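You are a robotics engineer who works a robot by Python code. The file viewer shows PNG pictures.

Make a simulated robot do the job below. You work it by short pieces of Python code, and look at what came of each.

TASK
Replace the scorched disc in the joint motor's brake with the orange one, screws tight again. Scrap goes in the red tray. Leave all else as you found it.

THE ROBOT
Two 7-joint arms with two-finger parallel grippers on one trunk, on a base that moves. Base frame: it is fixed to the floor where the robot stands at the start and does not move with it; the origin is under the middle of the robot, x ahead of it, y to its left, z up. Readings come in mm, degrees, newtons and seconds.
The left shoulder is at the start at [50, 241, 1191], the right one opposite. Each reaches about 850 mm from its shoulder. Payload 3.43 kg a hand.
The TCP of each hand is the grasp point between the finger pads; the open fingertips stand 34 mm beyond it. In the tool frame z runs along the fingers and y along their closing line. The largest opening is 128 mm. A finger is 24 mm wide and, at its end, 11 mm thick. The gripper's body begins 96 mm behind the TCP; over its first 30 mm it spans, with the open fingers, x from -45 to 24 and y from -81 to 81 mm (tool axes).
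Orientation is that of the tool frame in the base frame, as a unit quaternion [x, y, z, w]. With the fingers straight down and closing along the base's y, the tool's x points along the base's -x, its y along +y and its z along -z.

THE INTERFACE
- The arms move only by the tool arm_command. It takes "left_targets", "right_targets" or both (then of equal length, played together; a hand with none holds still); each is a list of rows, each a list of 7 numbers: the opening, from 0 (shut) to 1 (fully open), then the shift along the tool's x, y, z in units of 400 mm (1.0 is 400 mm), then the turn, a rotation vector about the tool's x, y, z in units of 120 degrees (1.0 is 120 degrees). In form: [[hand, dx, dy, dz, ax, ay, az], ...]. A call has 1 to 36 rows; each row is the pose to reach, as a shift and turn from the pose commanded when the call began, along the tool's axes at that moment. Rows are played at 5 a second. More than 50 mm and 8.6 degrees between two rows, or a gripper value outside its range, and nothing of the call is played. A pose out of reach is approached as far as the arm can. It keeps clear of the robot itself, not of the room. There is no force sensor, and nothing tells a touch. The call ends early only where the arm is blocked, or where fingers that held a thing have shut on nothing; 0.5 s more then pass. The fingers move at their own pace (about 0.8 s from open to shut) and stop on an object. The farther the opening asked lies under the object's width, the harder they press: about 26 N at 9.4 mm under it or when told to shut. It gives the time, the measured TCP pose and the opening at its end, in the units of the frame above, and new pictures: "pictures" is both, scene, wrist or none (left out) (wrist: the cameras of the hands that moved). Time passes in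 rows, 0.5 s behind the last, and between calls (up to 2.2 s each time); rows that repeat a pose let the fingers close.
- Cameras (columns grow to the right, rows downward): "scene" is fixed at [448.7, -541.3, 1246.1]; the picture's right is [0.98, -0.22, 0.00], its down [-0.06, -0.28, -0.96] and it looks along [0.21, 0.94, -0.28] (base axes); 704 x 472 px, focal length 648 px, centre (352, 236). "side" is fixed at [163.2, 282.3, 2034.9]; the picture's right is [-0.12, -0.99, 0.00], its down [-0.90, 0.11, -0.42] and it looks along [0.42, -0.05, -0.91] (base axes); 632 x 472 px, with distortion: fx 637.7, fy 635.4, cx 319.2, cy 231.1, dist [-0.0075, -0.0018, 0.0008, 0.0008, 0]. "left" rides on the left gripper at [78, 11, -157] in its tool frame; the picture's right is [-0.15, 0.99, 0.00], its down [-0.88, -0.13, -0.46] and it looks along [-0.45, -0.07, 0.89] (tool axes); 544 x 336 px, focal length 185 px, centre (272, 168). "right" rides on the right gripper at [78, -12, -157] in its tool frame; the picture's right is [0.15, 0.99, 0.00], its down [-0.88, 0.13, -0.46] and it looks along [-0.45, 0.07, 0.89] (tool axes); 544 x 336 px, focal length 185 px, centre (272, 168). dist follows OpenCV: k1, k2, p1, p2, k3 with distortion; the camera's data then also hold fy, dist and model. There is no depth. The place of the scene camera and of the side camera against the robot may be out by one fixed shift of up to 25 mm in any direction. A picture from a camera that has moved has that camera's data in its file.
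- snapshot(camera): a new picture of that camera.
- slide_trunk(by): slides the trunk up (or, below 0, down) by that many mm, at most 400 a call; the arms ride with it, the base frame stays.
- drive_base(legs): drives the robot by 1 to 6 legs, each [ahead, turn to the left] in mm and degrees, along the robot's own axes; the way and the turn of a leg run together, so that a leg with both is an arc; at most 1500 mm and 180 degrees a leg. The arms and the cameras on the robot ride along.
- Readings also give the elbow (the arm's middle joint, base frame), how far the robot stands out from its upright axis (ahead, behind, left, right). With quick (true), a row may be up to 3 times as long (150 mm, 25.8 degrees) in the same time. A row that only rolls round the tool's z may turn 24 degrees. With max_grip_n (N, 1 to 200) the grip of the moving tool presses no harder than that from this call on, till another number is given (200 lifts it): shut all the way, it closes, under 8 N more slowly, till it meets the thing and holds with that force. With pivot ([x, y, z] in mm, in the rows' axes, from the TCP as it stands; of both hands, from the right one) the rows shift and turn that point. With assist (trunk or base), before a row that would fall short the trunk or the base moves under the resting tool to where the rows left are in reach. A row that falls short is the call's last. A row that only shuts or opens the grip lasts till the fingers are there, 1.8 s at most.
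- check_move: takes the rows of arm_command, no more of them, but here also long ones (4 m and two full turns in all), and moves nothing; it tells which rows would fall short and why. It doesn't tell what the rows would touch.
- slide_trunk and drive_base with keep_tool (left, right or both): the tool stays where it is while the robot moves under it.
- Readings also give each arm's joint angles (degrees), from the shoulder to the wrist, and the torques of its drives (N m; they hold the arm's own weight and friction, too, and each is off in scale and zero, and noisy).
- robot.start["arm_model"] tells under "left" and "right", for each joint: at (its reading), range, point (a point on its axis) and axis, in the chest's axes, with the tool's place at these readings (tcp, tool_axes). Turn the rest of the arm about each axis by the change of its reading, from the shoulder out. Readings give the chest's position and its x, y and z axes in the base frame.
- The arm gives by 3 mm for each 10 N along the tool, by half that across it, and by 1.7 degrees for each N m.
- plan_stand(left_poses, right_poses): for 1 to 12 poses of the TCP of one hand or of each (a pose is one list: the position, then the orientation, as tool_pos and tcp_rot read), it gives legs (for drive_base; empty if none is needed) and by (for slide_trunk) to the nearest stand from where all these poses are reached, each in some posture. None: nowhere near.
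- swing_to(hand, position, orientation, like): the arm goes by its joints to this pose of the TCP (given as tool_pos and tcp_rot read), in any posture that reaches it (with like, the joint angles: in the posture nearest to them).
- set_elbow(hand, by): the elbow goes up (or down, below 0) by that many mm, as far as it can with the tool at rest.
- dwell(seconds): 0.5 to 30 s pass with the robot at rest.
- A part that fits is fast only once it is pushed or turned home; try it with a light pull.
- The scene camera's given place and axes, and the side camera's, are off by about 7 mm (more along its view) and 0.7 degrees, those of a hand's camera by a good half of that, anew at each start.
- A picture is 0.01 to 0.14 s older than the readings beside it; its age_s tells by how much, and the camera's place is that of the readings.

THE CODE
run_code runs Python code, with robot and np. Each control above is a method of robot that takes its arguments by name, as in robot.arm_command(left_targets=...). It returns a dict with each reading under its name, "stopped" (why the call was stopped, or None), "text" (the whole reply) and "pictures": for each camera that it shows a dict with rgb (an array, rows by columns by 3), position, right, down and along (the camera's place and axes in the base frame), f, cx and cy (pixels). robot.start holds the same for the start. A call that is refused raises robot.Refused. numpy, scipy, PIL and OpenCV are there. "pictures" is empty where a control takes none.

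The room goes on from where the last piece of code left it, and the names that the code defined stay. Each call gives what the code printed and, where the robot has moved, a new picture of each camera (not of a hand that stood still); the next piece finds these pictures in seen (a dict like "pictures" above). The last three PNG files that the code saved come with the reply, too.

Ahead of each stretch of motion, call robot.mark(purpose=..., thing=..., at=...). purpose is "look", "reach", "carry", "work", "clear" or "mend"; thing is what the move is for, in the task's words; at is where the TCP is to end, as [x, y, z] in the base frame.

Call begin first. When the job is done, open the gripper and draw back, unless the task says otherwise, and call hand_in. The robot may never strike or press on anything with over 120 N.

Request:
begin()

```text
The code runs in /workdir/runs/start0.
clock: 0.0
left_tool_pos: [345.6, 274.8, 1119.0]
left_tcp_rot: [0.0, 1.0, 0.0, 0.0]
left_opening: 127.9
left_joint angles: [-14.8, 129.9, 33.1, 120.2, -50.3, 81.6, -135.8]
left_joint torques: [7.67, 4.93, 4.61, -3.6, -0.02, 0.02, -0.03]
left_elbow: [120.6, 470.6, 1386.5]
right_tool_pos: [368.9, -55.4, 1078.9]
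right_tcp_rot: [0.001, 1.0, 0.0, 0.0]
right_opening: 128.1
right_joint angles: [94.0, 21.9, -70.9, 108.5, -79.5, 108.2, -91.1]
right_joint torques: [11.85, -0.52, 5.81, -1.48, 0.06, -0.01, 0.13]
right_elbow: [342.5, -337.2, 1216.2]
trunk travel left (down, up): [-362.0, 39.0]
robot x, y, heading: [2.1, 5.6, 0.2]
stands out: [415.0, 280.0, 546.0, 402.0]
chest position: [0.7, 0.8, 1191.2]
chest axes: [[1.0, 0.0, 0.0], [0.0, 1.0, 0.0], [0.0, 0.0, 1.0]]
at 0 s; pictures: scene, right, left, side
```

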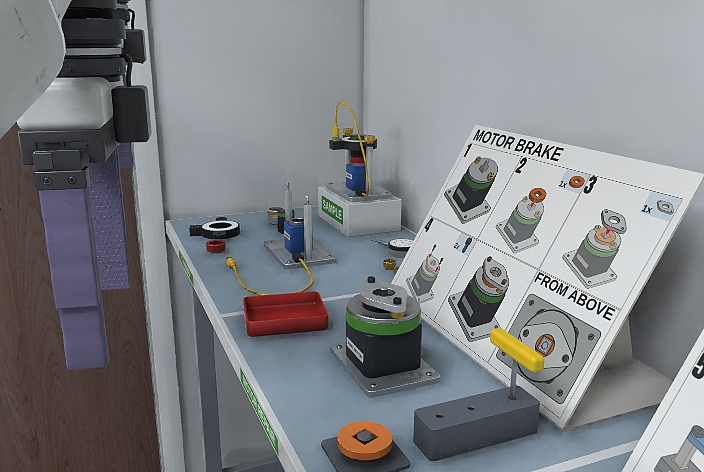

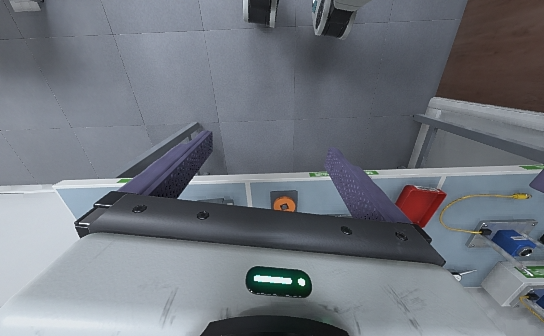

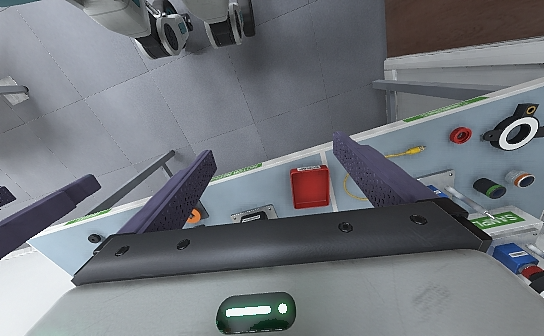

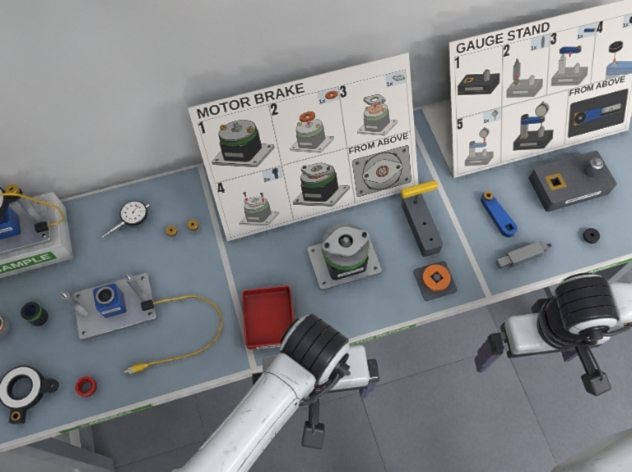

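```python
from PIL import Image
import cv2, json
print(robot.start.keys())
P=robot.start['pictures']
for k,v in P.items():
    print(k,{a:(b if a!='rgb' else b.shape) for a,b in v.items()})
def crop(p,box,s,name):
    im=Image.fromarray(p['rgb'] if isinstance(p,dict) else p).crop(box)
    im=im.resize((int(im.width*s),int(im.height*s)),Image.BICUBIC); im.save(name)
crop(P['scene'],(390,110,704,430),4,'a.png')
crop(P['scene'],(300,250,560,472),5,'b.png')
crop(P['side'],(180,40,480,340),4,'c.png')
print(robot.start['arm_model'])
```

```text
dict_keys(['stopped', 'text', 'clock', 'left_tool_pos', 'left_tcp_rot', 'left_opening', 'left_joint angles', 'left_joint torques', 'left_elbow', 'right_tool_pos', 'right_tcp_rot', 'right_opening', 'right_joint angles', 'right_joint torques', 'right_elbow', 'trunk travel left (down, up)', 'robot x, y, heading', 'stands out', 'chest position', 'chest axes', 'pictures', 'arm_model'])
scene {'position': array([ 448.7, -541.3, 1246.1]), 'right': array([ 0.9764, -0.2157,  0.    ]), 'down': array([-0.0608, -0.2753, -0.9594]), 'along': array([ 0.207 ,  0.9368, -0.2819]), 'f': 648.4, 'cx': 352.0, 'cy': 236.0, 'age_s': 0.104, 'rgb': (472, 704, 3)}
right {'position': array([ 290.6,  -67.3, 1235.9]), 'right': array([-1.455e-01,  9.893e-01,  9.000e-04]), 'down': array([0.8806, 0.1292, 0.456 ]), 'along': array([ 0.4511,  0.0672, -0.89  ]), 'f': 185.4, 'cx': 272.0, 'cy': 168.0, 'age_s': 0.094, 'rgb': (336, 544, 3)}
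left {'position': array([ 266.4,  286.2, 1278. ]), 'right': array([1.457e-01, 9.893e-01, 8.000e-04]), 'down': array([ 0.8811, -0.13  ,  0.4547]), 'along': array([ 0.45  , -0.0656, -0.8906]), 'f': 185.4, 'cx': 272.0, 'cy': 168.0, 'age_s': 0.085, 'rgb': (336, 544, 3)}
side {'position': array([ 163.2,  282.3, 2034.9]), 'right': array([-0.1227, -0.9924,  0.    ]), 'down': array([-0.8999,  0.1113, -0.4216]), 'along': array([ 0.4184, -0.0517, -0.9068]), 'f': 637.7, 'cx': 319.2, 'cy': 231.1, 'fy': 635.4, 'dist': array([-0.0075, -0.0018,  0.0008,  0.0008,  0.    ]), 'model': 'radial', 'age_s': 0.118, 'rgb': (472, 632, 3)}
{'left': {'at': [-14.81, 129.89, 33.14, 120.23, -50.29, 81.56, -135.82], 'range': [[-66.0, 170.0], [-23.0, 147.0], [-147.0, 147.0], [2.0, 144.0], [-164.0, 164.0], [-115.0, 115.0], [-172.0, 172.0]], 'point': [[50.0, 176.7, 0.0], [50.0, 241.1, 0.0], [65.2, 312.5, 57.7], [119.2, 472.0, 196.0], [199.3, 415.6, 194.6], [344.1, 275.0, 164.6], [344.1, 275.0, 109.6]], 'axis': [[0.0, -1.0, 0.0], [0.9668, 0.0, -0.2557], [-0.164, -0.7673, -0.62], [0.3642, 0.537, -0.7609], [-0.7095, 0.6892, 0.1468], [0.6968, 0.7173, 0.0001], [-0.0001, -0.0001, 1.0]], 'slides': [False, False, False, False, False, False, False], 'tcp': [344.1, 275.0, -71.4], 'tool_axes': [[-1.0, -0.0001, -0.0001], [-0.0001, 1.0, 0.0001], [0.0001, 0.0001, -1.0]]}, 'right': {'at': [94.01, 21.92, -70.87, 108.55, -79.48, 108.21, -91.06], 'range': [[-66.0, 170.0], [-23.0, 147.0], [-147.0, 147.0], [2.0, 144.0], [-164.0, 164.0], [-115.0, 115.0], [-172.0, 172.0]], 'point': [[50.0, -176.8, 0.0], [50.0, -241.2, 0.0], [136.1, -275.9, 6.0], [343.5, -339.3, 27.1], [364.8, -249.7, 60.6], [368.3, -55.9, 124.4], [368.3, -55.9, 69.4]], 'axis': [[0.0, -1.0, 0.0], [0.0699, 0.0, -0.9976], [0.9255, -0.3733, 0.0648], [-0.188, -0.304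, 0.9339], [0.0174, 0.9497, 0.3127], [-0.9998, 0.0183, 0.0001], [-0.0001, 0.0001, -1.0]], 'slides': [False, False, False, False, False, False, False], 'tcp': [368.3, -55.9, -111.6], 'tool_axes': [[-1.0, -0.0001, 0.0001], [-0.0001, 1.0, 0.0001], [-0.0001, 0.0001, -1.0]]}}
at 0 s; pictures: a.png, b.png, c.png
```

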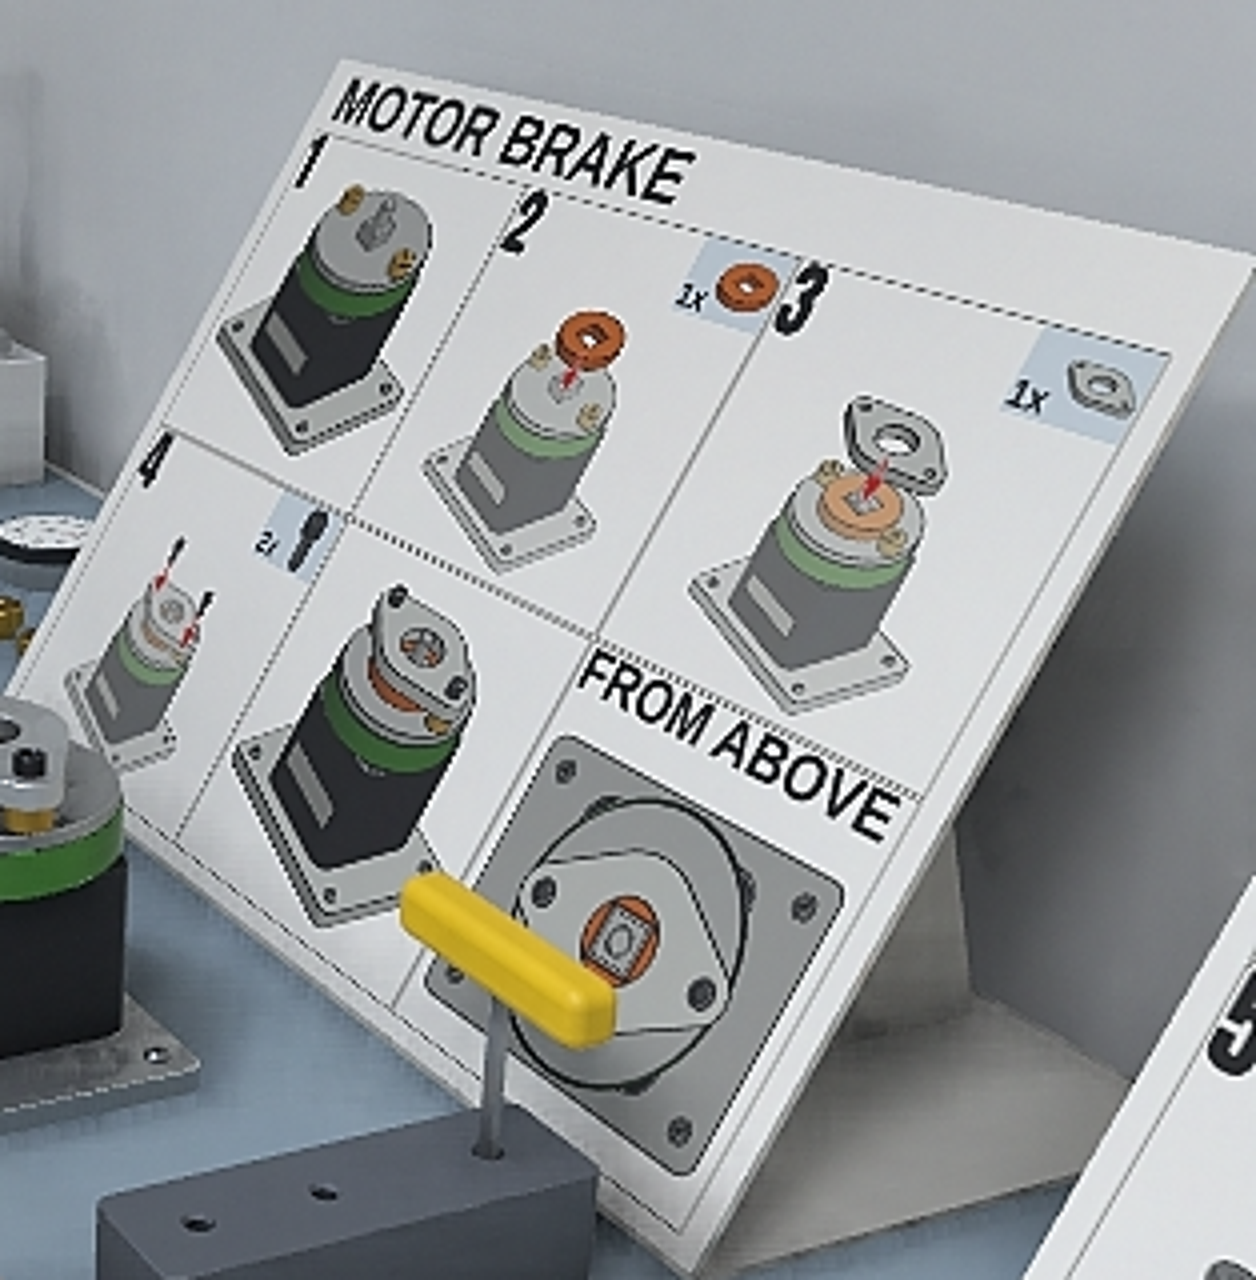

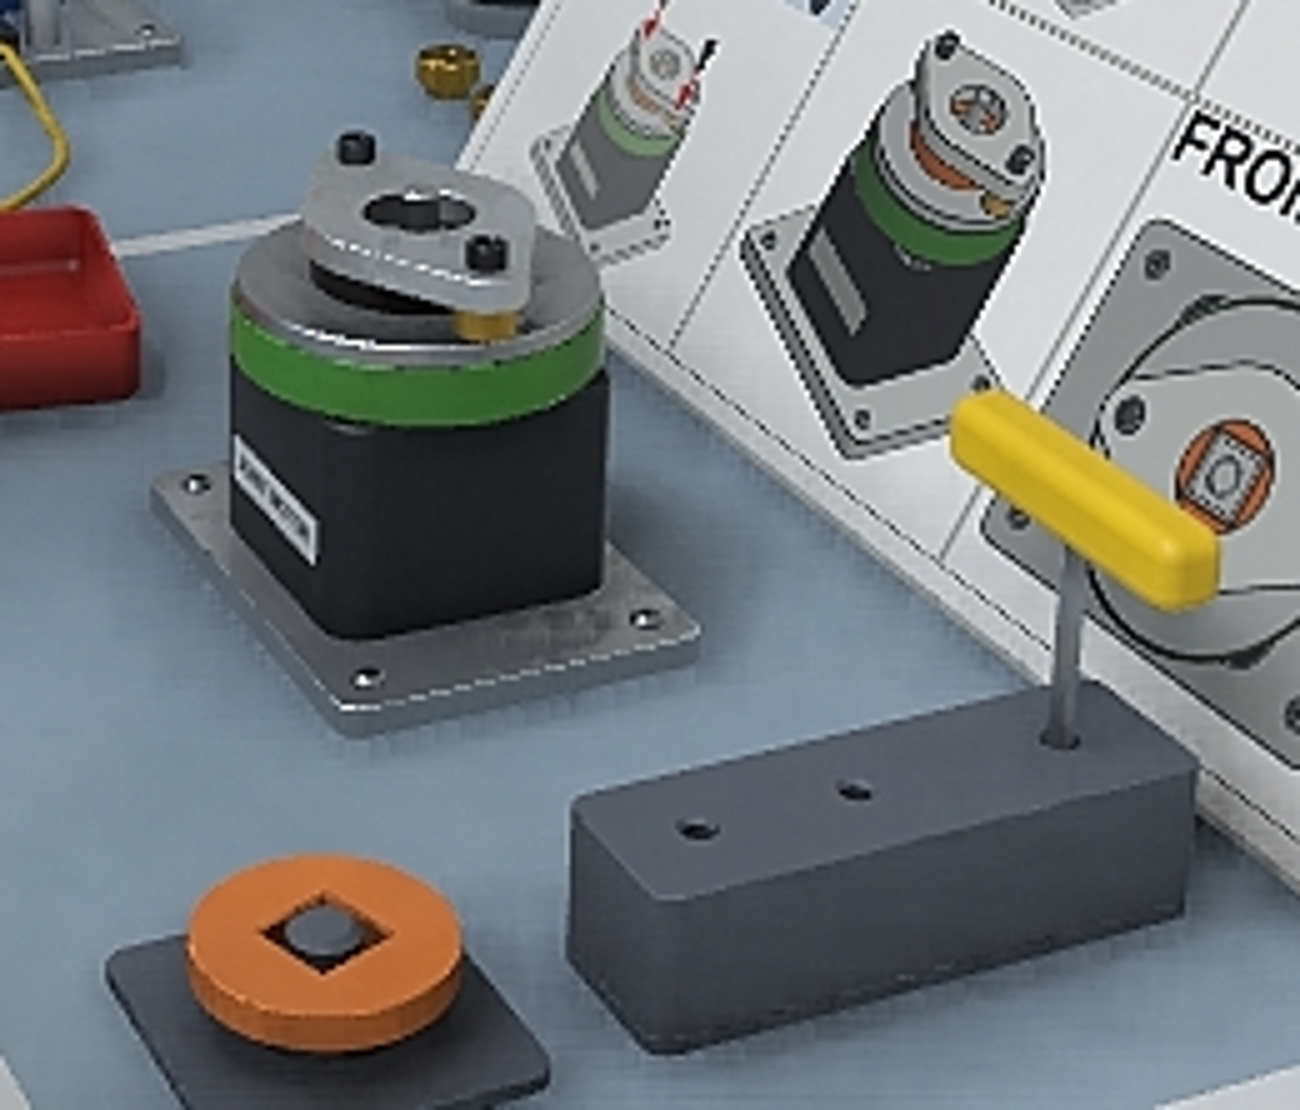

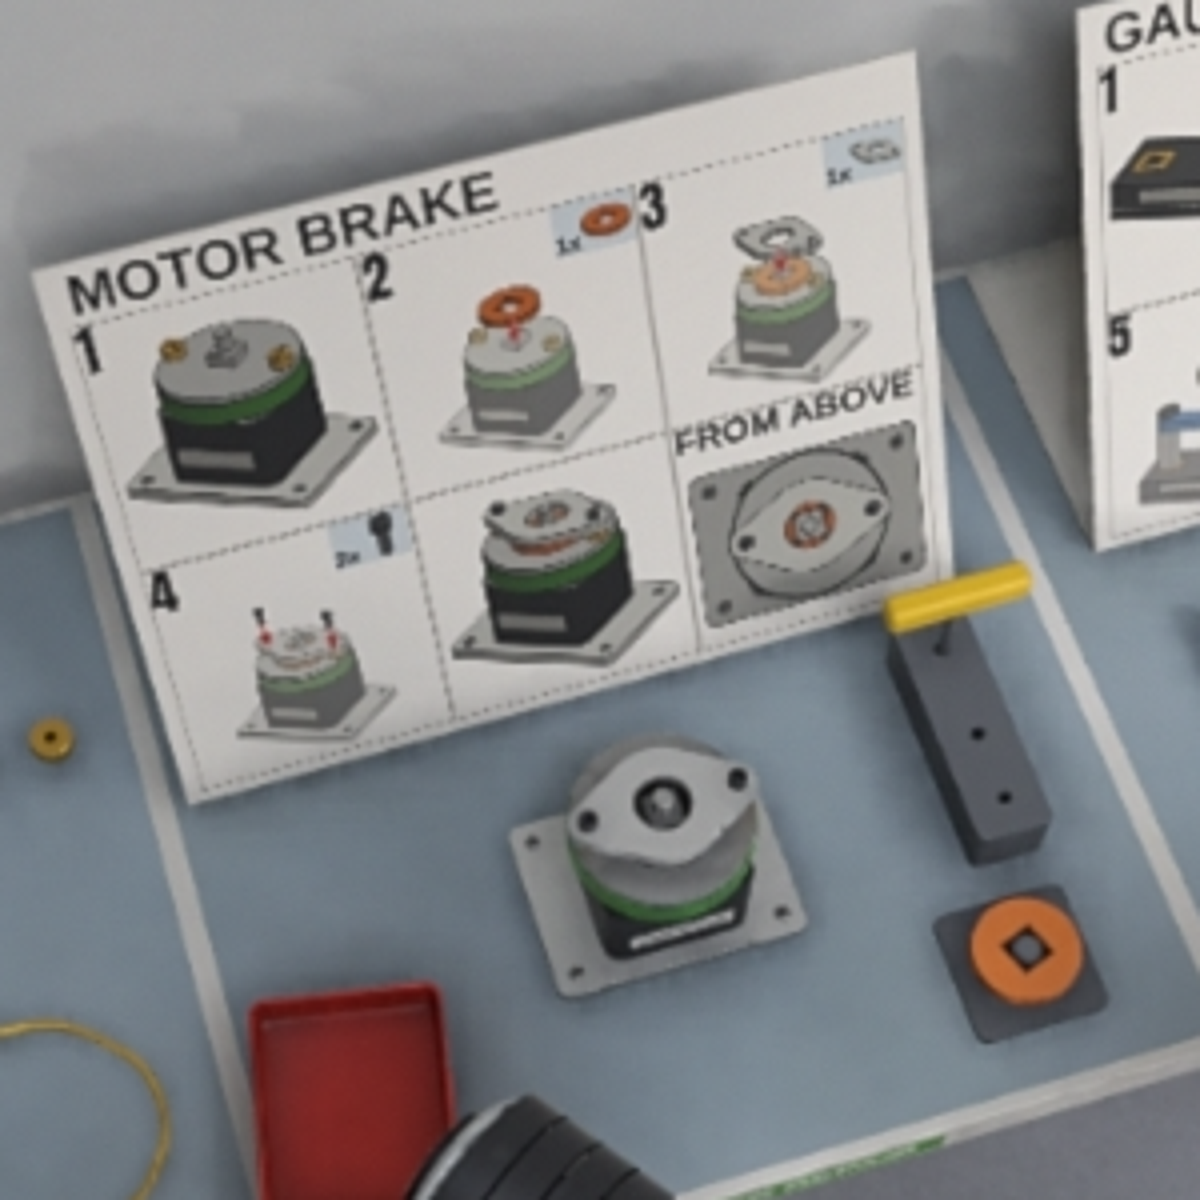

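```python
from scipy.spatial.transform import Rotation as R
from scipy.optimize import least_squares
def avg(cam,n=8):
    ims=[];p=None
    for i in range(n):
        r=robot.snapshot(camera=cam); p=r['pictures'][cam]; ims.append(p['rgb'].astype(float))
    p=dict(p); p['rgb']=np.clip(np.mean(ims,0)+.5,0,255).astype(np.uint8); p['sd']=np.std(ims,0).mean()
    return p
S0=avg('scene');D0=avg('side')
print(S0['sd'],D0['sd'])
from PIL import ImageDraw
def zoom(p,box,s,name,pts=None,grid=10,gamma=1.0):
    a=p['rgb'] if isinstance(p,dict) else p
    if gamma!=1: a=(255*(a/255.)**gamma).astype(np.uint8)
    im=Image.fromarray(a).crop(box)
    im=im.resize((int(im.width*s),int(im.height*s)),Image.BICUBIC)
    d=ImageDraw.Draw(im)
    if grid:
        for x in range((box[0]//grid+1)*grid,box[2],grid):
            X=(x-box[0])*s; d.line([(X,0),(X,8)],fill=(255,255,0)); d.text((X+2,8),str(x),fill=(255,255,0))
        for y in range((box[1]//grid+1)*grid,box[3],grid):
            Y=(y-box[1])*s; d.line([(0,Y),(8,Y)],fill=(255,255,0)); d.text((10,Y-4),str(y),fill=(255,255,0))
    if pts is not None:
        for q in pts:
            X=(q[0]-box[0])*s;Y=(q[1]-box[1])*s
            d.ellipse([X-1.5,Y-1.5,X+1.5,Y+1.5],fill=(255,0,255))
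    im.save(name)
zoom(S0,(325,265,445,405),9,'a.png')
zoom(D0,(300,210,390,300),12,'b.png')
zoom(D0,(390,170,470,310),9,'c.png')
```

```text
0.6932714983478956 0.6958314276024181
at 0 s; pictures: a.png, b.png, c.png
```

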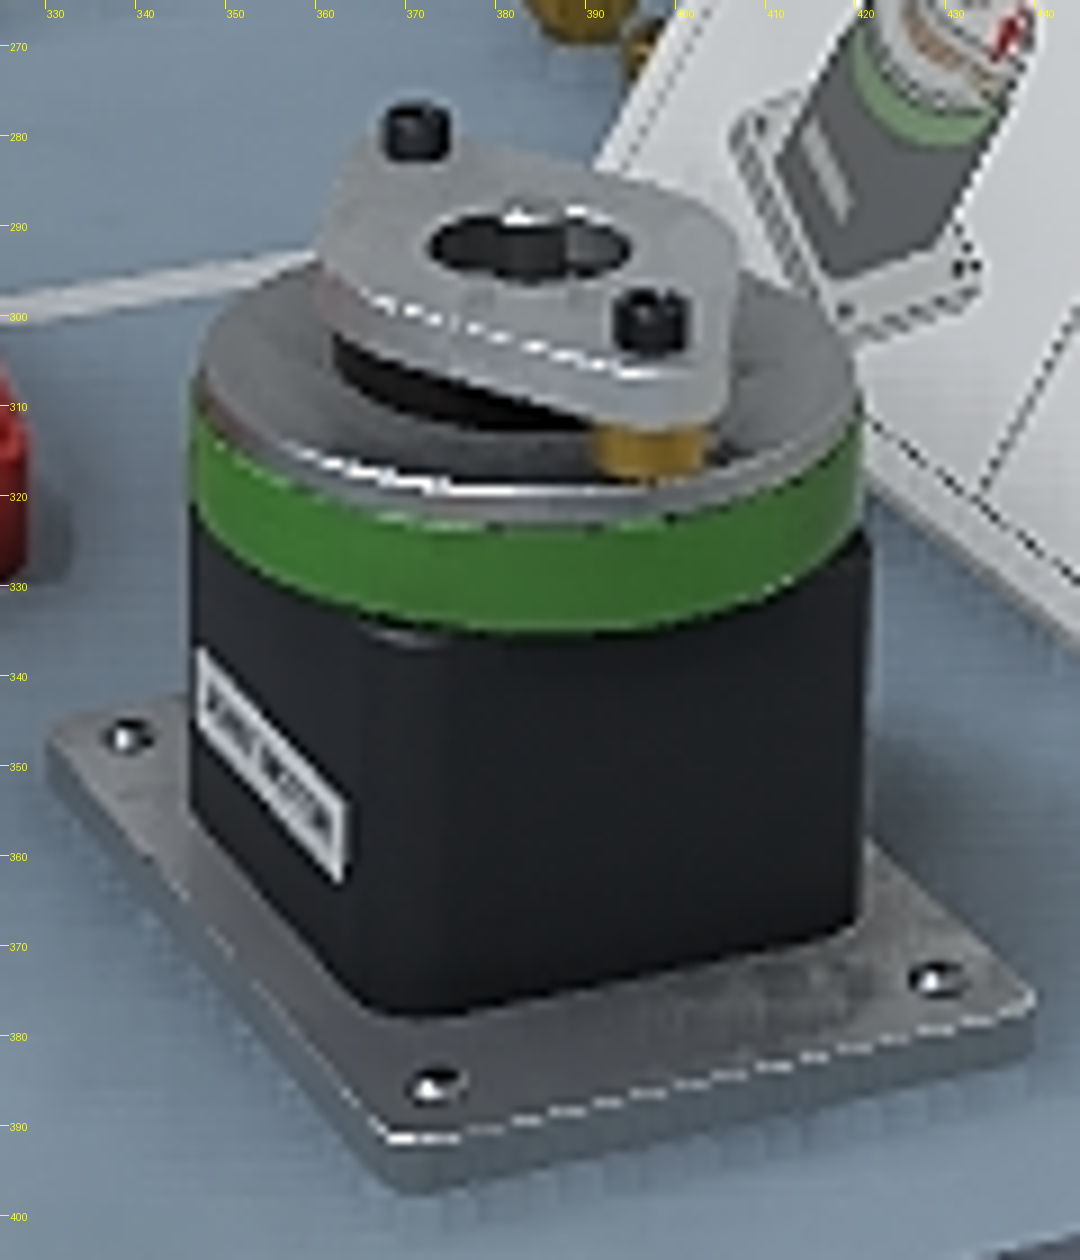

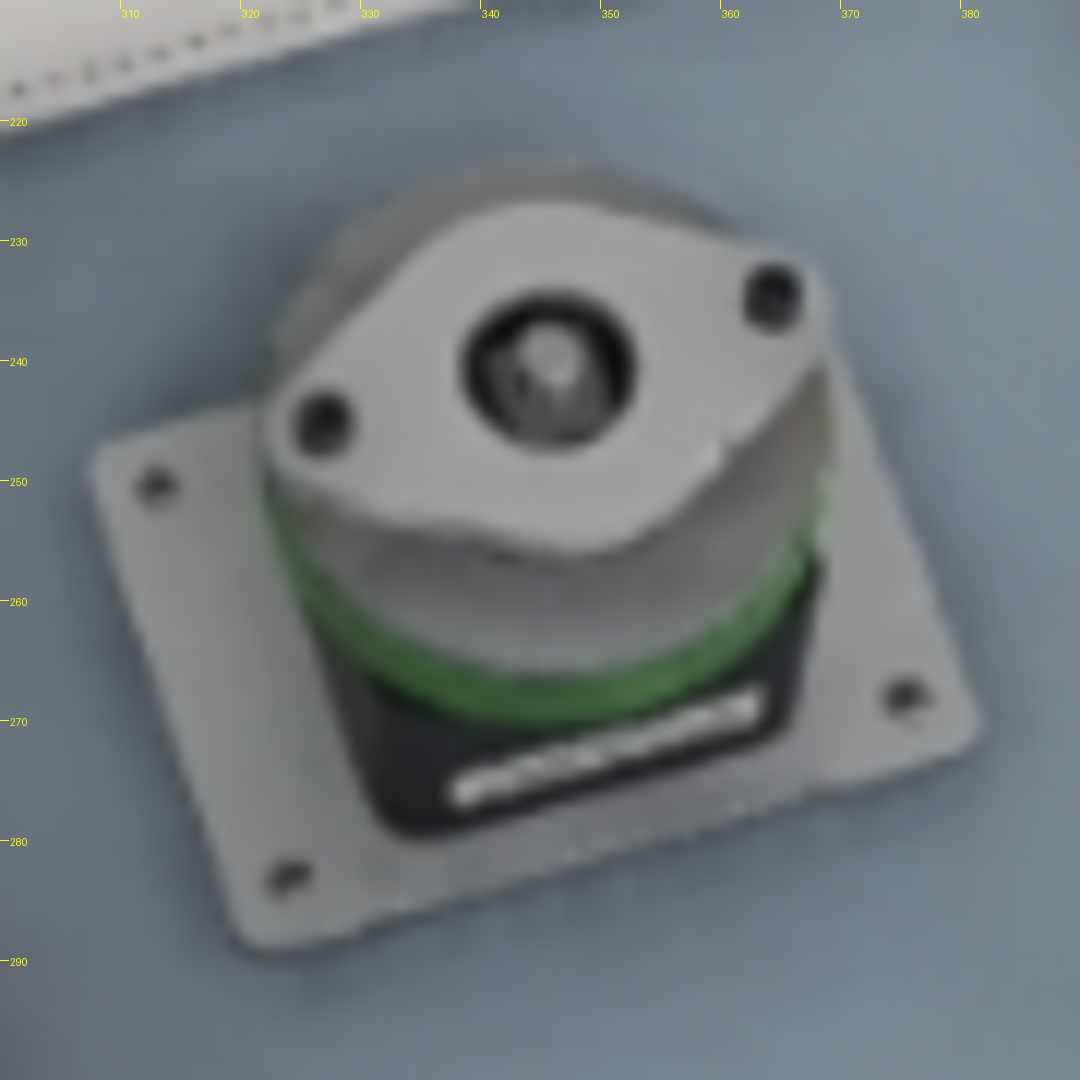

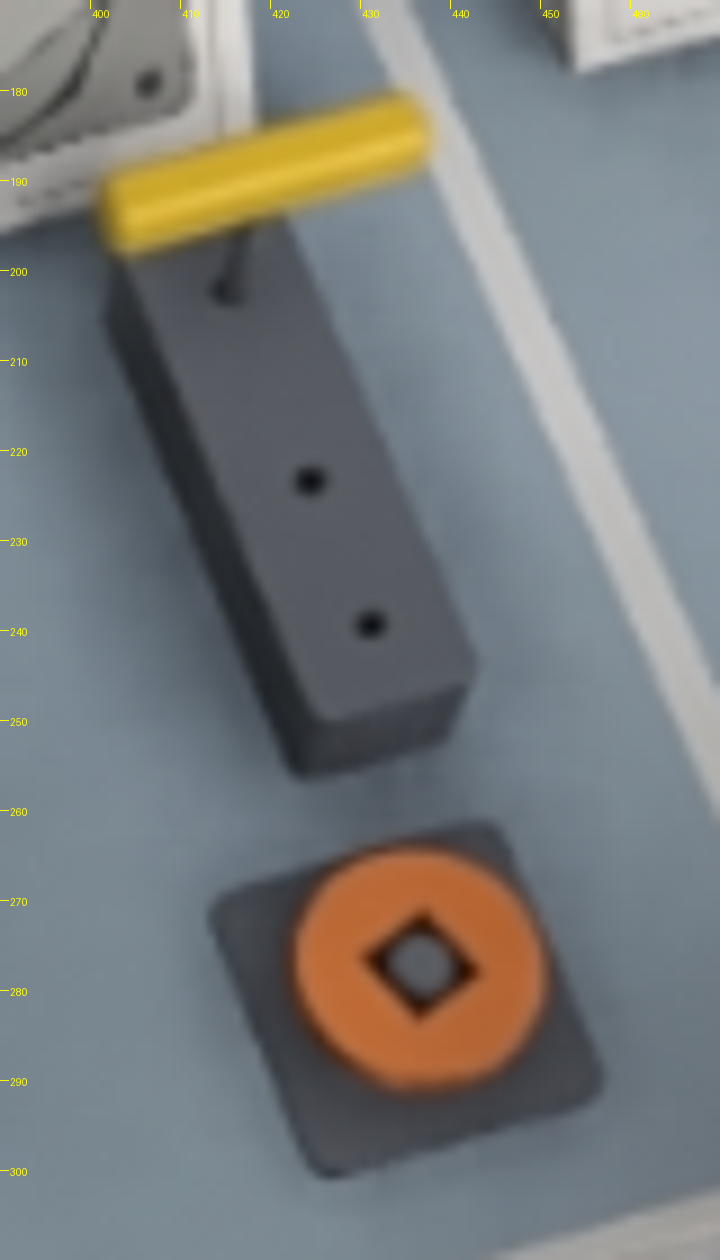

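```python
zoom(S0,(405,315,555,470),8,'a.png',gamma=0.8)
zoom(S0,(315,410,415,472),12,'b.png')
zoom(S0,(0,100,200,390),4.5,'c.png')
```

```text
at 0 s; pictures: a.png, b.png, c.png
```

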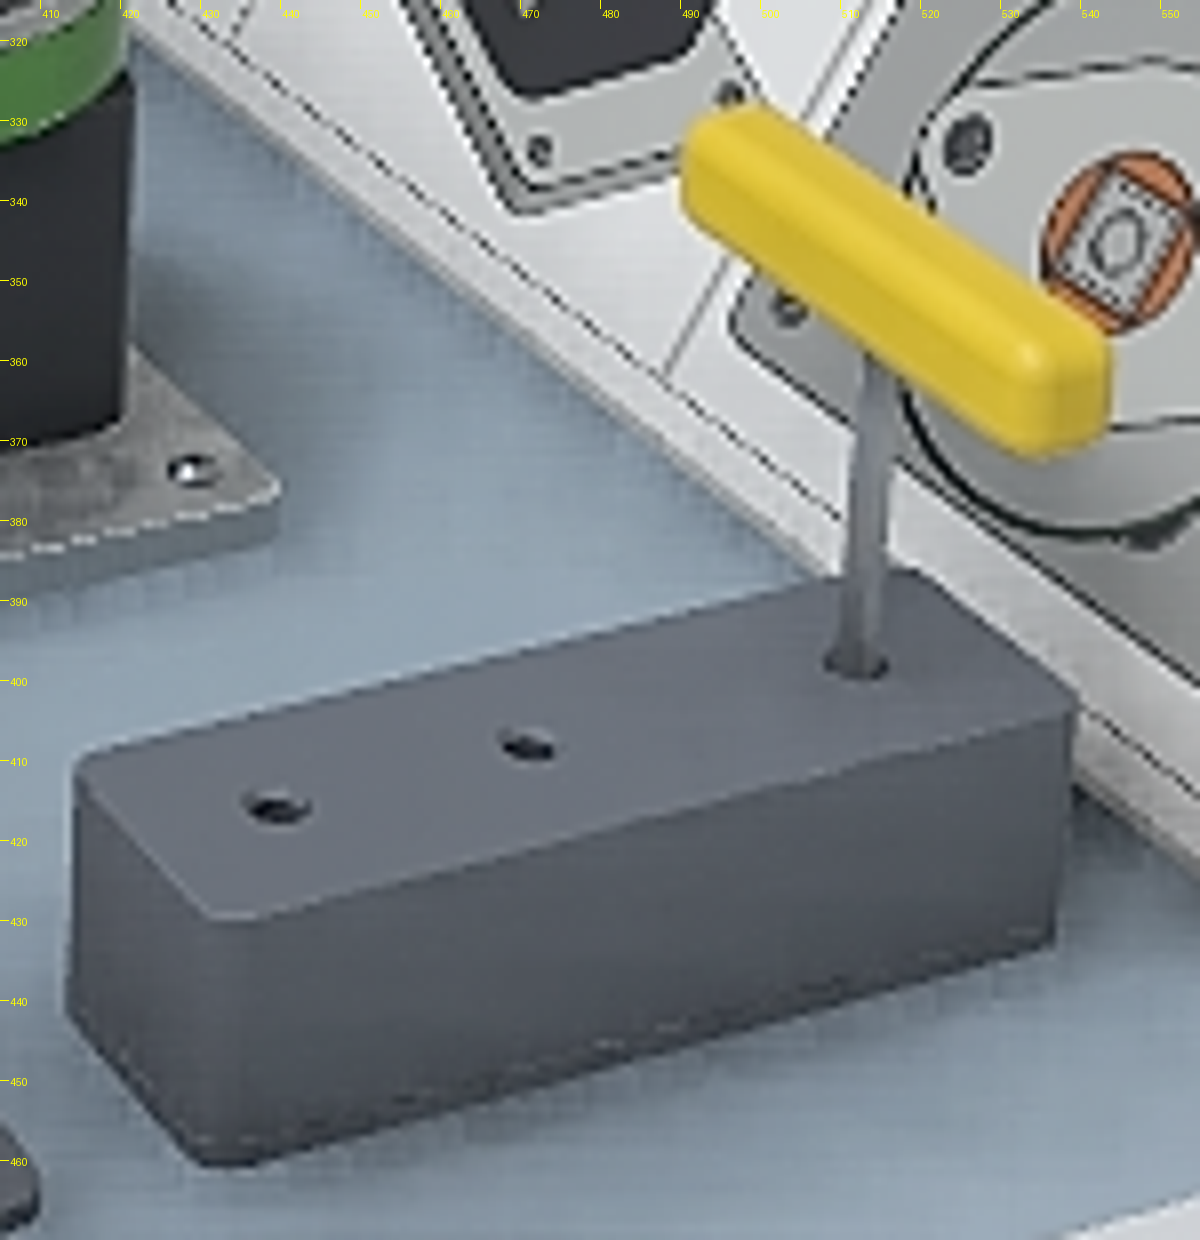

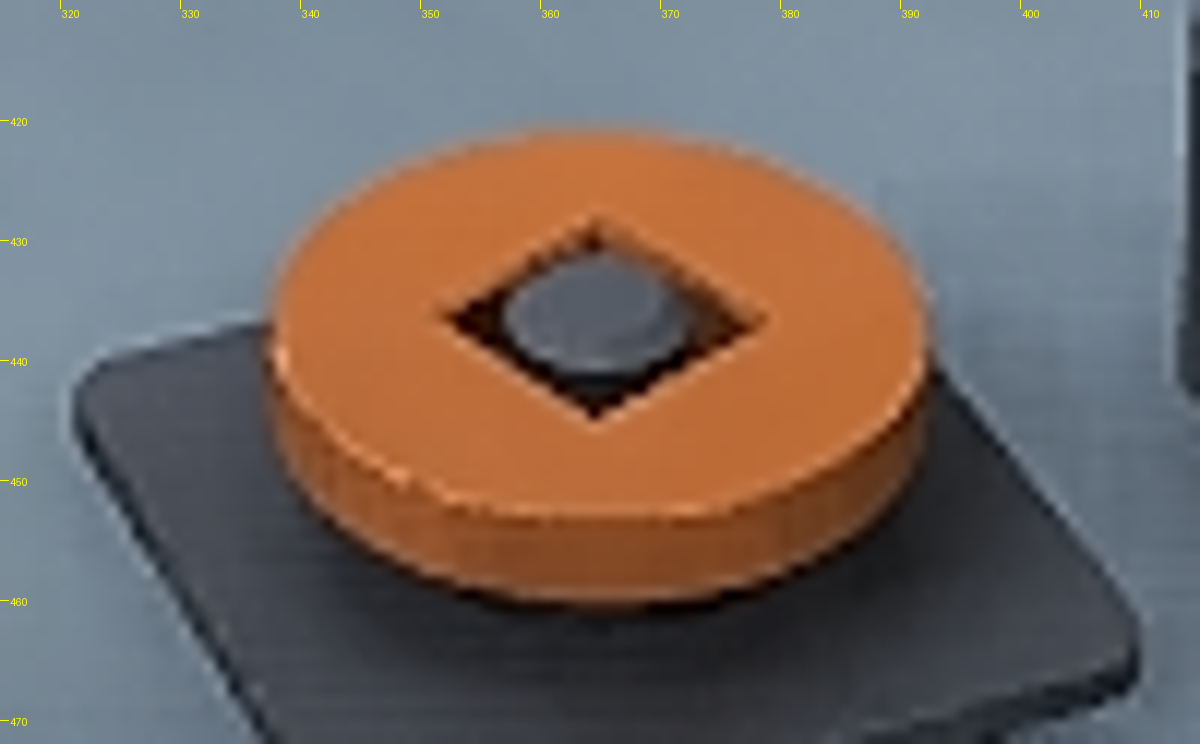

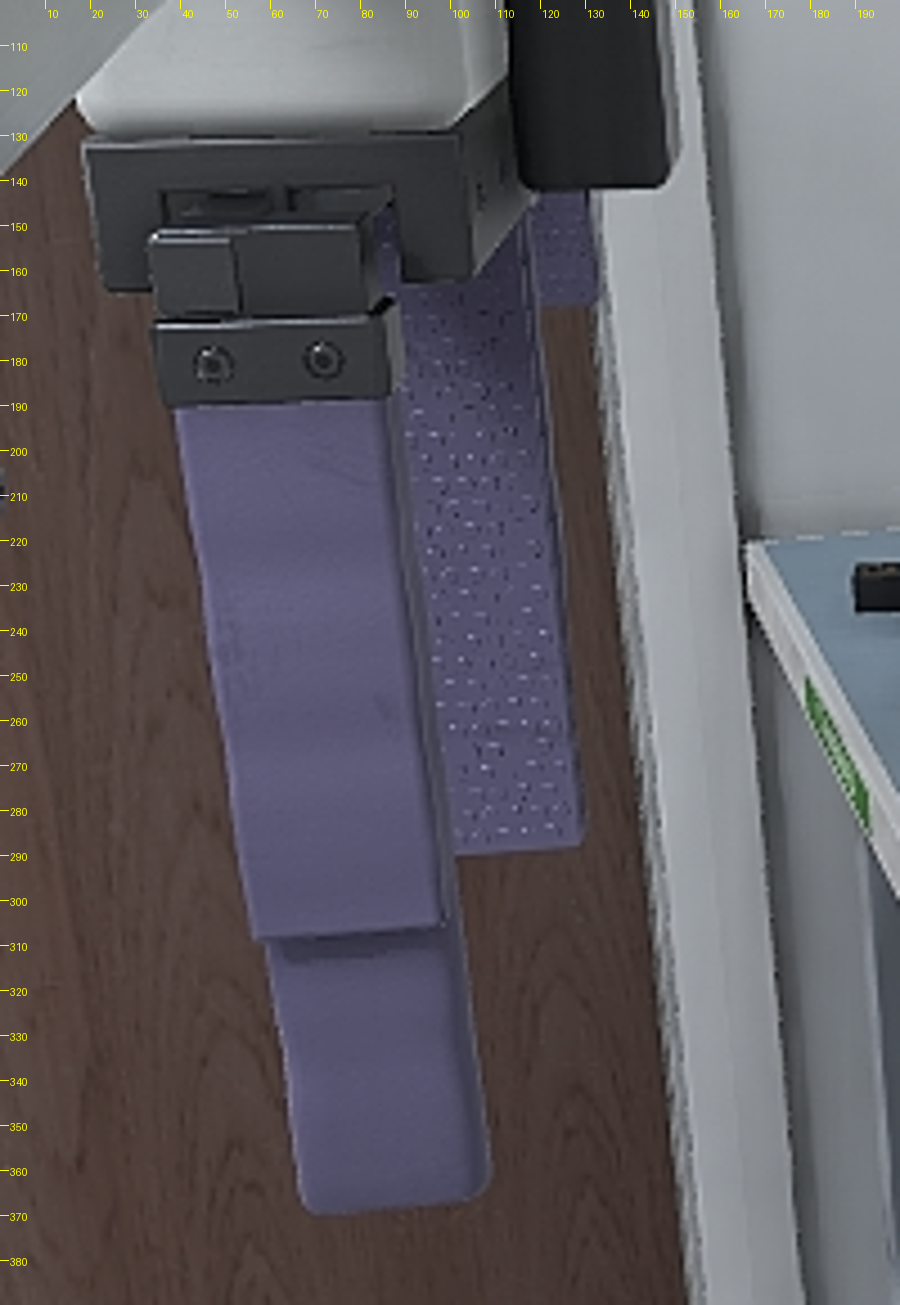

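```python
def camR(p): return np.array([p['right'],p['down'],p['along']],float)
def proj(p,X):
    X=np.atleast_2d(np.array(X,float)); c=(X-p['position'])@camR(p).T
    x=c[:,0]/c[:,2];y=c[:,1]/c[:,2]
    if 'dist' in p:
        k1,k2,p1,p2,k3=p['dist'];r2=x*x+y*y;g=1+k1*r2+k2*r2**2+k3*r2**3
        x,y=x*g+2*p1*x*y+p2*(r2+2*x*x),y*g+p1*(r2+2*y*y)+2*p2*x*y
    o=np.c_[p['f']*x+p['cx'],p.get('fy',p['f'])*y+p['cy']]
    return o[0] if len(o)==1 else o
def ray(p,uv):
    x=(uv[0]-p['cx'])/p['f'];y=(uv[1]-p['cy'])/p.get('fy',p['f'])
    if 'dist' in p:
        q=cv2.undistortPoints(np.array([[[x,y]]],float),np.eye(3),np.array(p['dist'],float))[0,0];x,y=q
    d=np.array([x,y,1])@camR(p); return d/np.linalg.norm(d)
def onz(p,uv,z):
    d=ray(p,uv);return p['position']+d*(z-p['position'][2])/d[2]
def tri(obs):
    A=np.zeros((3,3));b=np.zeros(3)
    for p,uv in obs:
        d=ray(p,uv);M=np.eye(3)-np.outer(d,d);A+=M;b+=M@p['position']
    X=np.linalg.solve(A,b)
    return X,[np.round(proj(p,X)-uv,1) for p,uv in obs]
np.set_printoptions(precision=2,suppress=True,linewidth=160)
def Z(box,s,x,y): return (box[0]+x/s,box[1]+y/s)
sa=lambda x,y:Z((325,265),9,x,y); da=lambda x,y:Z((300,210),12,x,y)
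sb=lambda x,y:Z((405,315),8,x,y); db=lambda x,y:Z((390,170),9,x,y); sc=lambda x,y:Z((315,410),12,x,y)
M={'scrL':(sa(417,116),da(324,419)),'scrR':(sa(651,305),da(773,292)),
'bFL':(sa(129,735),da(288,877)),'bFR':(sa(437,1085),da(905,696)),
'plate':(sa(530,247),da(550,369)),
'h1':(sb(277,806),db(371,624)),'h2':(sb(527,744),db(310,480)),'hk':(sb(856,663),db(227,290)),
'disc':(sc(602,321),db(421,966)),'key':(sb(897,268),db(266,172))}
for k,(a,b) in M.items(): print(k,*tri([(S0,a),(D0,b)]))
print(proj(S0,[[368.9-12,-55.4-64-11,1078.9-34],[368.9+12,-55.4-64-11,1078.9-34],[368.9+12,-55.4+64,1078.9-34]]))
```

```text
scrL [634.8  209.72 961.12] [array([-3.8,  1.7]), array([-0.1, -2.9])]
scrR [648.17 137.77 959.64] [array([-4. ,  1.9]), array([-0.1, -2.8])]
bFL [595.5  219.93 865.08] [array([-3.2,  1.4]), array([-0.3, -2.4])]
bFR [615.18 114.96 863.27] [array([-3.6,  1.6]), array([-0.2, -2.3])]
plate [641.63 173.45 954.66] [array([-3.9,  1.8]), array([-0.1, -2.8])]
h1 [653.1   -0.95 888.16] [array([-4.7,  2.2]), array([-0.1, -2.6])]
h2 [689.14   5.45 888.43] [array([-4.6,  2.1]), array([-0. , -2.6])]
hk [738.65  14.52 888.43] [array([-4.7,  2.2]), array([ 0.1, -2.7])]
disc [577.43   1.31 873.72] [array([-4.4,  1.9]), array([-0.3, -2.4])]
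key [738.71  13.53 945.38] [array([-5.6,  2.8]), array([ 0.3, -3.2])]
[[ 78.52 367.16]
 [117.23 363.42]
 [137.18 289.2 ]]
at 0 s; pictures: none, as the robot has not moved
```

```python
zb=858
for n,uv in dict(edge1=(251,368),edge2=(490,297),board1=(228,241),board2=(418,193),trayTL=(243,290),trayTR=(290,286),trayBL=(246,349)).items(): print(n,onz(D0,uv,zb if 'tray' not in n else zb+22))
print('board top',tri([(S0,(474.5,125)),(D0,(188,107))]),tri([(S0,(704,174)),(D0,(408.5,53))]))
R0=P['right'];L0=P['left']
print('wheel',onz(R0,(262,27),80),onz(R0,(332,38),80),onz(L0,(160,58),80),onz(L0,(225,47),80))
q=[0,1,0,0]
rp=[[738,13,972]+q,[635,210,1065]+q,[648,138,1065]+q,[738,13,1060]+q]
lp=[[635,210,990]+q,[689,5,925]+q,[577,1,900]+q,[570,310,950]+q]
print(robot.plan_stand(left_poses=lp,right_poses=rp))
zoom(avg('right',4),(0,0,544,336),2.4,'a.png',grid=50);zoom(avg('left',4),(0,0,544,336),2.4,'b.png',grid=50);zoom(D0,(0,0,632,472),2.2,'c.png',grid=50)
```

```text
edge1 [443.53 374.89 858.  ]
edge2 [525.08 -96.47 858.  ]
board1 [706.89 400.88 858.  ]
board2 [768.5  -0.9 858. ]
trayTL [590.11 376.61 880.  ]
trayTR [587.18 286.42 880.  ]
trayBL [474.49 379.54 880.  ]
board top (array([ 855.91,  426.31, 1122.48]), [array([-3.1,  1.9]), array([ 0.4, -3.2])]) (array([ 933.62,   19.28, 1116.06]), [array([-6.8,  4.2]), array([ 1.5, -3.8])])
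wheel [  93.63 -146.19   80.  ] [ 86.6  216.33  80.  ] [ 100.47 -318.66   80.  ] [103.    52.61  80.  ]
{'stopped': None, 'text': 'legs: None\nby: None', 'legs': None, 'by': None, 'pictures': {}}
at 0 s; pictures: scene, side, a.png, b.png, c.png
```

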